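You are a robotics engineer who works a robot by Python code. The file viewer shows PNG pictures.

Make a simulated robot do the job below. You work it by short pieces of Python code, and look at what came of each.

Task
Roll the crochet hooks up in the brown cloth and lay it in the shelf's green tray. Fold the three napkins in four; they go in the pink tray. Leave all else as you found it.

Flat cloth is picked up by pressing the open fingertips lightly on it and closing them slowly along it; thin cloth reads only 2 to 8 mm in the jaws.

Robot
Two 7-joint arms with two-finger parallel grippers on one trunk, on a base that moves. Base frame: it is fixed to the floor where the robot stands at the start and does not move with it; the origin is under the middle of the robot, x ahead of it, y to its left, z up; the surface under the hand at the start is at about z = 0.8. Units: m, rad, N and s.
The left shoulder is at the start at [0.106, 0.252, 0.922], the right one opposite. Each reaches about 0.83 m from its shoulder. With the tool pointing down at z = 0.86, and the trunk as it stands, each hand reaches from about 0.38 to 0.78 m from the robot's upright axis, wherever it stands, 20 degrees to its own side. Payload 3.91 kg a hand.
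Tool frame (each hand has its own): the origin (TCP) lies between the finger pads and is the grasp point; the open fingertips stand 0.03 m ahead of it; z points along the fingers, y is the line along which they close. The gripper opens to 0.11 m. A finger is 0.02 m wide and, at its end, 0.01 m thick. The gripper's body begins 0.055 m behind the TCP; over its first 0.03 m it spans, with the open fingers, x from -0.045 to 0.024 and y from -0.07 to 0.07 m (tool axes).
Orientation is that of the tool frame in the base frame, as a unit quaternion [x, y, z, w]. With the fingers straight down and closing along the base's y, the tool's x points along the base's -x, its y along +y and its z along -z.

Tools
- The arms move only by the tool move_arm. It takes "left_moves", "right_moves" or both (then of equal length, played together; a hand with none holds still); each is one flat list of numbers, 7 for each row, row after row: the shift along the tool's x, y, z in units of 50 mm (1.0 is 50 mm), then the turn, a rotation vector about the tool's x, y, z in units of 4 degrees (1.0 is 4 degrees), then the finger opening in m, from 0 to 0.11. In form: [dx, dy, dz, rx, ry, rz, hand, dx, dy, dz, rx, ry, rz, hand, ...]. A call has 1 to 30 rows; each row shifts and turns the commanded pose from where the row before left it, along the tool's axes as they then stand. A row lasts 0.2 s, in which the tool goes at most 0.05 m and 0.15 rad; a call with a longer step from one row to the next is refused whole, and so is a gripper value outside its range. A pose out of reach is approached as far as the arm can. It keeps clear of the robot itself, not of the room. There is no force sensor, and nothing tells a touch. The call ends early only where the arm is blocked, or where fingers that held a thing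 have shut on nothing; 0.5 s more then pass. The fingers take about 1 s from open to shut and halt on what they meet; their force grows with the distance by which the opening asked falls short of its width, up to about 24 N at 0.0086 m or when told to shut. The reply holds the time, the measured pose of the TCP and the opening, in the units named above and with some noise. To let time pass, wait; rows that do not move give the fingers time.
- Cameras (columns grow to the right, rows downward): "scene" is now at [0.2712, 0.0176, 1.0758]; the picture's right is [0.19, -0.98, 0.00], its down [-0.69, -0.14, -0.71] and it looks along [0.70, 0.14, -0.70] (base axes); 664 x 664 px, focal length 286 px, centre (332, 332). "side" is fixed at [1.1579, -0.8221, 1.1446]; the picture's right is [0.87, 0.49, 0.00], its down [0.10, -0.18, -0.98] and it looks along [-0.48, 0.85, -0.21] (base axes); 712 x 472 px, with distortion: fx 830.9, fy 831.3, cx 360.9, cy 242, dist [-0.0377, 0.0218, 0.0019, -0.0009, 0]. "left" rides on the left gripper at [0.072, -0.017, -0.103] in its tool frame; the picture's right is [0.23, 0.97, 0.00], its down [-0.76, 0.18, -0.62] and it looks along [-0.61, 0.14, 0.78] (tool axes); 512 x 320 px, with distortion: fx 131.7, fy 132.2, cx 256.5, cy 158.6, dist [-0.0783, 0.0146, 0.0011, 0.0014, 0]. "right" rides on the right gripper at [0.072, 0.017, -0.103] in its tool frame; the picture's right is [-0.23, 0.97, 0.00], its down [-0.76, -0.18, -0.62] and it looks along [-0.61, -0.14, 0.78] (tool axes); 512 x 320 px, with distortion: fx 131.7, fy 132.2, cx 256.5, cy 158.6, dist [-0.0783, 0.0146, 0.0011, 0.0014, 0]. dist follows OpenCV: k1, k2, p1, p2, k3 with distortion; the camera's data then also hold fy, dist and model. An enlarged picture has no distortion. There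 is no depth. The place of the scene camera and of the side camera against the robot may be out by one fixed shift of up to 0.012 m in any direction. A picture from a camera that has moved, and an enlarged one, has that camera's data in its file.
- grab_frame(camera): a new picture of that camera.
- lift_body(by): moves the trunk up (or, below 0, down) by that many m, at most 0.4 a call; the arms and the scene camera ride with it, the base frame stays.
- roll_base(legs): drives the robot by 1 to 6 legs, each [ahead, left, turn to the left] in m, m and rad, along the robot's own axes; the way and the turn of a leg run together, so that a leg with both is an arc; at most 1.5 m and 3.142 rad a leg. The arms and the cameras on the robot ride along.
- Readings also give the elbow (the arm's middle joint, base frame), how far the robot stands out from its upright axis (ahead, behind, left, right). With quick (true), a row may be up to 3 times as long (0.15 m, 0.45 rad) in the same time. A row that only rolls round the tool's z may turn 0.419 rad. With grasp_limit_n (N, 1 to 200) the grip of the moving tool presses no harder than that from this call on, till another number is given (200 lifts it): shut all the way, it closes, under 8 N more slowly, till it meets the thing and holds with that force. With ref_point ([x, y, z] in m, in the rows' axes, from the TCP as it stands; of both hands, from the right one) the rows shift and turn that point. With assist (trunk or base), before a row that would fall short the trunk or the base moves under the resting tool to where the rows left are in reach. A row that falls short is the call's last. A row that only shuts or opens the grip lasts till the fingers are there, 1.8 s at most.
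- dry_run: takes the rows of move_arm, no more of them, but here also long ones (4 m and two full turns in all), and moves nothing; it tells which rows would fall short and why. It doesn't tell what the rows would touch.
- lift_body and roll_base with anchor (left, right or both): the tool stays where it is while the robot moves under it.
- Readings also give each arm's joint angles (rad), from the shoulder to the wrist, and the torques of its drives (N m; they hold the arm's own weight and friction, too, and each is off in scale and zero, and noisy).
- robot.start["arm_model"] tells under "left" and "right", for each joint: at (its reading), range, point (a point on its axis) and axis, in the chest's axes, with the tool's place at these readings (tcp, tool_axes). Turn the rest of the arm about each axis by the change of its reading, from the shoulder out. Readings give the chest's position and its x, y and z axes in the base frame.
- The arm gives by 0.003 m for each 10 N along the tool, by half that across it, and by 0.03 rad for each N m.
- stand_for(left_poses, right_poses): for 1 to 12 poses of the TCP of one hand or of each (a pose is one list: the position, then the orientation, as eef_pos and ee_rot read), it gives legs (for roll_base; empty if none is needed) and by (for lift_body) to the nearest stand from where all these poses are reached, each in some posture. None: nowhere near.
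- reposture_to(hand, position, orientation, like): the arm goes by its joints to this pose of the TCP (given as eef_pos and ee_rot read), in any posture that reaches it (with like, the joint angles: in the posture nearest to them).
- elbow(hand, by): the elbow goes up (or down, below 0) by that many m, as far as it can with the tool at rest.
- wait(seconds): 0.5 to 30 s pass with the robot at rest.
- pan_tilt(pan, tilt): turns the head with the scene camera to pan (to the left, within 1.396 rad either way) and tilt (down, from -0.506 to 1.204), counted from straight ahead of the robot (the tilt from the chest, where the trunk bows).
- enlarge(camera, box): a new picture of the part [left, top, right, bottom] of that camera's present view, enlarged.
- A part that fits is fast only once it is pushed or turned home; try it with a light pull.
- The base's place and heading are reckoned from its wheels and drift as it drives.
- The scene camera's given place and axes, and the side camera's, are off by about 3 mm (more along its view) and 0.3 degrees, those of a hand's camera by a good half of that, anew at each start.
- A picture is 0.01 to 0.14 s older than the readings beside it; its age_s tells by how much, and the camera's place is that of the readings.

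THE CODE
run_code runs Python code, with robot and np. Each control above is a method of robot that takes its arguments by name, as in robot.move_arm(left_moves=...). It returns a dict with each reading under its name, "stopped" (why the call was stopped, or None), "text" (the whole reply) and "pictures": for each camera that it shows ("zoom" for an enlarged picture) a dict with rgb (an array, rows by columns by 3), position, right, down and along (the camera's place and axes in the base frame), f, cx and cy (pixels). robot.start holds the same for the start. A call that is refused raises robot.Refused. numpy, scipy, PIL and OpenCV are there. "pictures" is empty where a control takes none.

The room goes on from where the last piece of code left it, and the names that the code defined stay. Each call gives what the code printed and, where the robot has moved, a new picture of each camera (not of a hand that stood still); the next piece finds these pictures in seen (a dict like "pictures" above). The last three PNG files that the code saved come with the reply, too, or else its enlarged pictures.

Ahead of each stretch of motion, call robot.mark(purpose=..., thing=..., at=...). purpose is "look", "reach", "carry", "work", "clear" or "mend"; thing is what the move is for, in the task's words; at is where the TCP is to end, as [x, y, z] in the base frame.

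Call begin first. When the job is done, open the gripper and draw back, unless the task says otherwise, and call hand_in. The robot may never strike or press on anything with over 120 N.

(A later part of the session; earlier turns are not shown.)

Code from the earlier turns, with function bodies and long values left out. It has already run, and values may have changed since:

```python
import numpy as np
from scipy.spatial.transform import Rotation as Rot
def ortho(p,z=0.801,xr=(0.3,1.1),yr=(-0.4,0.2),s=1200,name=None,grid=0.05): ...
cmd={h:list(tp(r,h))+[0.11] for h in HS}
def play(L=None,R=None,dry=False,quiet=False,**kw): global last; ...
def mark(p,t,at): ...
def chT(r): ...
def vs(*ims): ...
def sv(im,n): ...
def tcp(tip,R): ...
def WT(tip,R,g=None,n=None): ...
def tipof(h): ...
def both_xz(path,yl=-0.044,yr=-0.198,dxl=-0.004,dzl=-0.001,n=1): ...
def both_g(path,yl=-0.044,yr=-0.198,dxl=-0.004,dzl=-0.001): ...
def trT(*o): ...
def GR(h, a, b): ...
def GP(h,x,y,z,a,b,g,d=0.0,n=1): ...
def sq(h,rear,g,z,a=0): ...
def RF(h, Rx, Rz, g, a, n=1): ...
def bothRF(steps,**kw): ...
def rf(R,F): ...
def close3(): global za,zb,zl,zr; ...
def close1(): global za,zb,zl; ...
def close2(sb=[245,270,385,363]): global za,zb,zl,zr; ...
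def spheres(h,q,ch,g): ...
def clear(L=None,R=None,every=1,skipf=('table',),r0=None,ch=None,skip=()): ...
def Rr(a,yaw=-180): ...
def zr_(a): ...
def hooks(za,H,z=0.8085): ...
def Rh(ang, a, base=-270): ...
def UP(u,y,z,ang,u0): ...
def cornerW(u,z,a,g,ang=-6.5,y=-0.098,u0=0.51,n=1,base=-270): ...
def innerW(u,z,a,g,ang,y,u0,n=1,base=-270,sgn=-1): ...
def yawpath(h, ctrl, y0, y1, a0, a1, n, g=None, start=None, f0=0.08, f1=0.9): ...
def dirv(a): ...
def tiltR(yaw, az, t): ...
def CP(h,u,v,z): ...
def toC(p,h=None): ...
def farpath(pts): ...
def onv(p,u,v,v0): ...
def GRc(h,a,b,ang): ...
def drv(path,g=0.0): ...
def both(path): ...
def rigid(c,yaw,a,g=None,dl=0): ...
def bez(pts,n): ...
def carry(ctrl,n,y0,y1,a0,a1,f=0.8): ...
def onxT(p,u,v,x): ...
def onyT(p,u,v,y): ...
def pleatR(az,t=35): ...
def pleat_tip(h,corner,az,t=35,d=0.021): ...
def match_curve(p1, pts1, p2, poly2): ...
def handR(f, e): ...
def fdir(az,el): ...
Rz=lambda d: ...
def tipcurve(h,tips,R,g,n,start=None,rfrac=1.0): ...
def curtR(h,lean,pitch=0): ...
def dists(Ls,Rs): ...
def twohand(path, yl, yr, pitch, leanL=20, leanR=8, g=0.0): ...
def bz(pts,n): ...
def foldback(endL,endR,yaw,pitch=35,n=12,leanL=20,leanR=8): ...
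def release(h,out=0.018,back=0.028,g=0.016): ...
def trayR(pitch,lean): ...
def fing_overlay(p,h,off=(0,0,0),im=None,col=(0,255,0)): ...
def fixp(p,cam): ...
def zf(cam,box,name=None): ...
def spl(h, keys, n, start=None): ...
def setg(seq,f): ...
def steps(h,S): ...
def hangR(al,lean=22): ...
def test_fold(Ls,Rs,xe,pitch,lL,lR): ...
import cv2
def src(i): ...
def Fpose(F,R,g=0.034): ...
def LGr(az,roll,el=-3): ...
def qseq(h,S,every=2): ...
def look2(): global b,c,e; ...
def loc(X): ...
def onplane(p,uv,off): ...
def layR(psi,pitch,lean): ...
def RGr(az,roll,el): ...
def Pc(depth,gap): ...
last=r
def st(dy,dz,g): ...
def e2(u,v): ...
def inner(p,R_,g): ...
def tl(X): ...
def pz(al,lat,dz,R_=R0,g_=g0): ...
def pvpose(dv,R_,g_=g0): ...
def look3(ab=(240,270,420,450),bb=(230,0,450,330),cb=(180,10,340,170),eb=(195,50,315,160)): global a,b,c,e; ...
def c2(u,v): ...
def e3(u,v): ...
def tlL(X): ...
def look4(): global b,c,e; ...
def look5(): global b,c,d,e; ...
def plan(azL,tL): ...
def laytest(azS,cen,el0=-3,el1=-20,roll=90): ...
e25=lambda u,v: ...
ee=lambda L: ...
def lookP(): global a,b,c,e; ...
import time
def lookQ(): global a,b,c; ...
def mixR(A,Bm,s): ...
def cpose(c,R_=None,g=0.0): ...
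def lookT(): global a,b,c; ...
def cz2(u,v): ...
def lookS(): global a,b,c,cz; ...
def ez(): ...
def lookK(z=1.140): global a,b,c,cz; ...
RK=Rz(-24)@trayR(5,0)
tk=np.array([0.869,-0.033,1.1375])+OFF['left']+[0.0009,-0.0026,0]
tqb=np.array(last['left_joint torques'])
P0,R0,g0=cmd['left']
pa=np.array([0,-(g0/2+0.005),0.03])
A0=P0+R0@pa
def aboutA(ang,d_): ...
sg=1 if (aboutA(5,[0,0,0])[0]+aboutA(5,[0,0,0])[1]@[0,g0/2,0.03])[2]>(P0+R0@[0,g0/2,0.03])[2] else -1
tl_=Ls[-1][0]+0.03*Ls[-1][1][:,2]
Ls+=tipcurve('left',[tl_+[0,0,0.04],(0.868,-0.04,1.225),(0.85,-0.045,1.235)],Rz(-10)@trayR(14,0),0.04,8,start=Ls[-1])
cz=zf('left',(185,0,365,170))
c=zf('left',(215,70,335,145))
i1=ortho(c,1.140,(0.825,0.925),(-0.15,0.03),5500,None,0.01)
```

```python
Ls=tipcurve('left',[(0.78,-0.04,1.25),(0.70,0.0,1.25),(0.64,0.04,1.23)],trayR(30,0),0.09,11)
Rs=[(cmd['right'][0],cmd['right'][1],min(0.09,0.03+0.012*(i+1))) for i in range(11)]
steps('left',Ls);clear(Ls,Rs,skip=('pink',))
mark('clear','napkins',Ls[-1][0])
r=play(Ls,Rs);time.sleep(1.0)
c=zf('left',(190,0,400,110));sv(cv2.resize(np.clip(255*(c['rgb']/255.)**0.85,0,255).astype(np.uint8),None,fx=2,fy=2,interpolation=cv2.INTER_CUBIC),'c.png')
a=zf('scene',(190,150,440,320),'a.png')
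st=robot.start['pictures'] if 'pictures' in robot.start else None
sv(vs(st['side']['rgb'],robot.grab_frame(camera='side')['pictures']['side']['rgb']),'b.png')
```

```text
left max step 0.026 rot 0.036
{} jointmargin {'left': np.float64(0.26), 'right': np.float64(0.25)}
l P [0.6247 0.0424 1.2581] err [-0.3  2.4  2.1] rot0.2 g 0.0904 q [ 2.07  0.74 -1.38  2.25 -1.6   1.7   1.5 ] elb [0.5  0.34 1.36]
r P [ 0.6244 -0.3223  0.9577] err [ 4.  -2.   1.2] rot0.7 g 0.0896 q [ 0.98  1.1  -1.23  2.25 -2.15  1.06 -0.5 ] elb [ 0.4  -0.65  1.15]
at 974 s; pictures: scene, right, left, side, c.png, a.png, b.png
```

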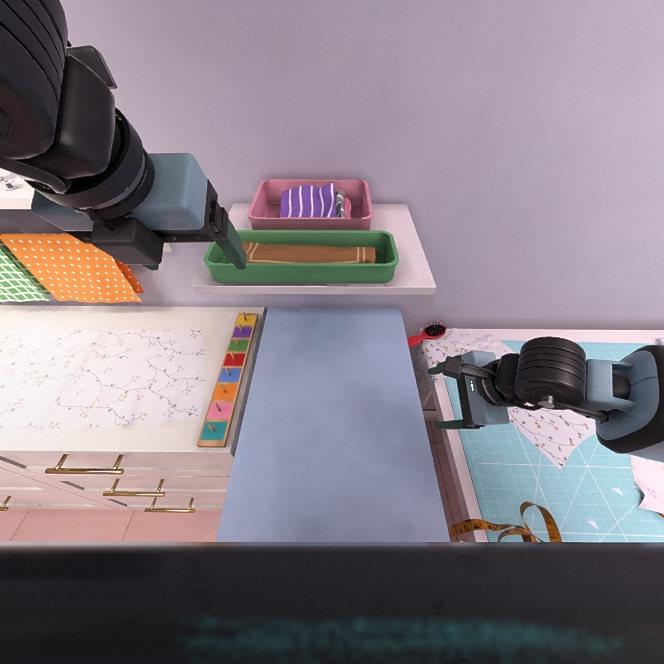

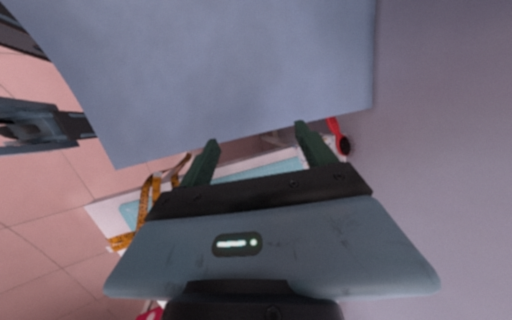

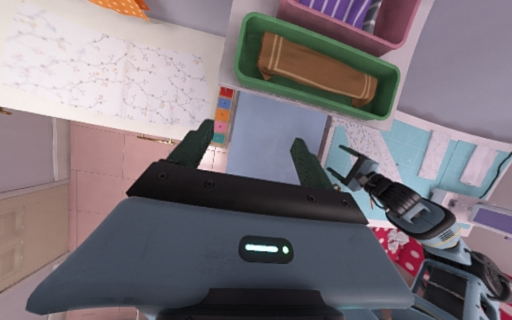

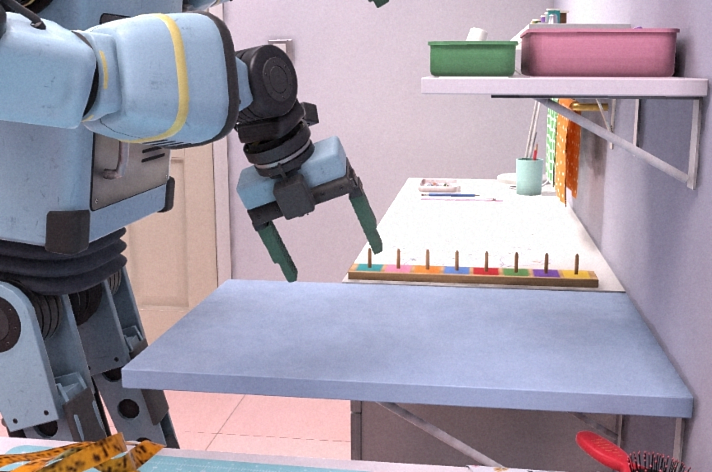

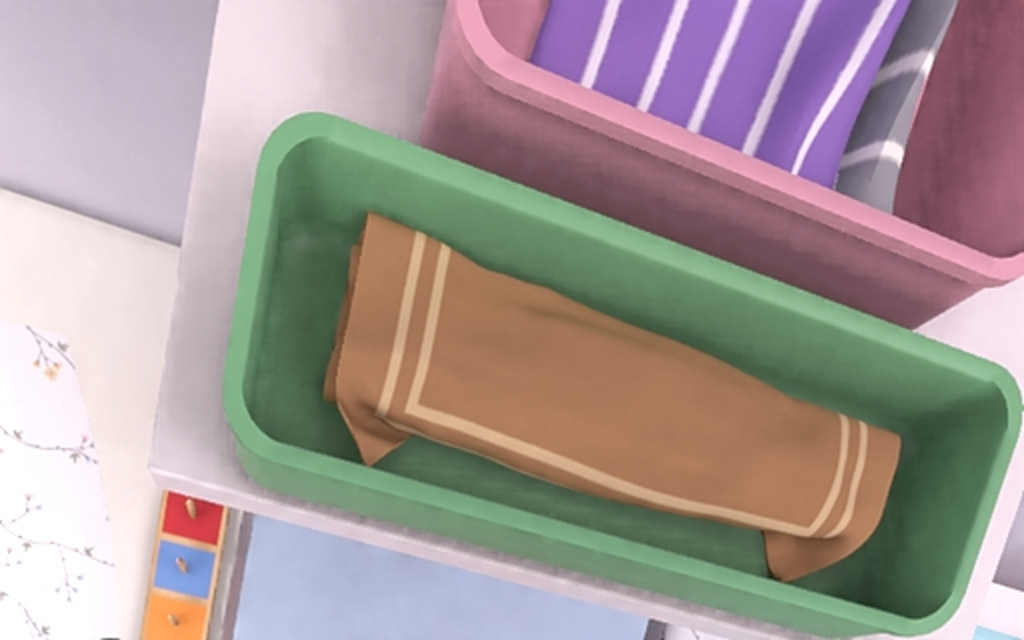

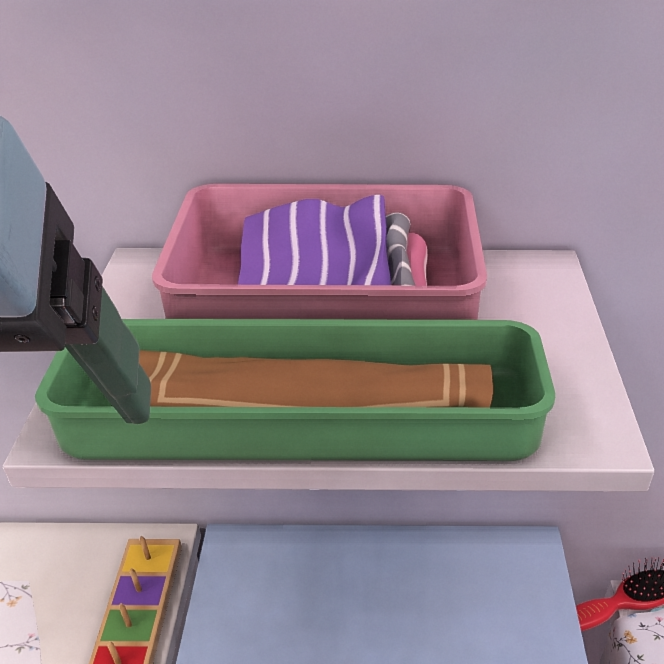

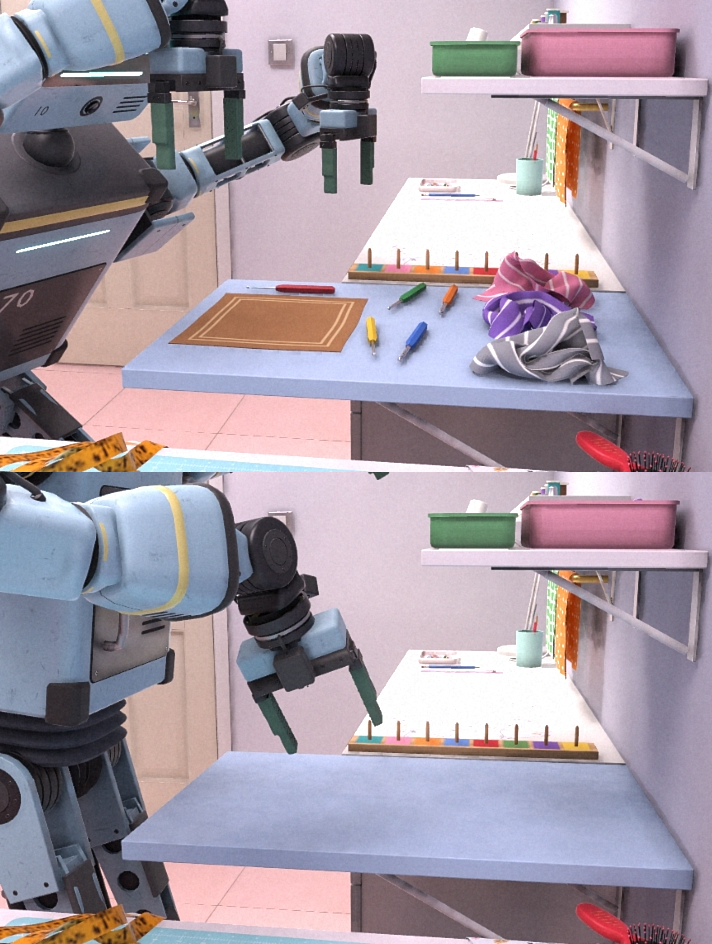

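Request:
hand_in()

```text
Handed in.
```

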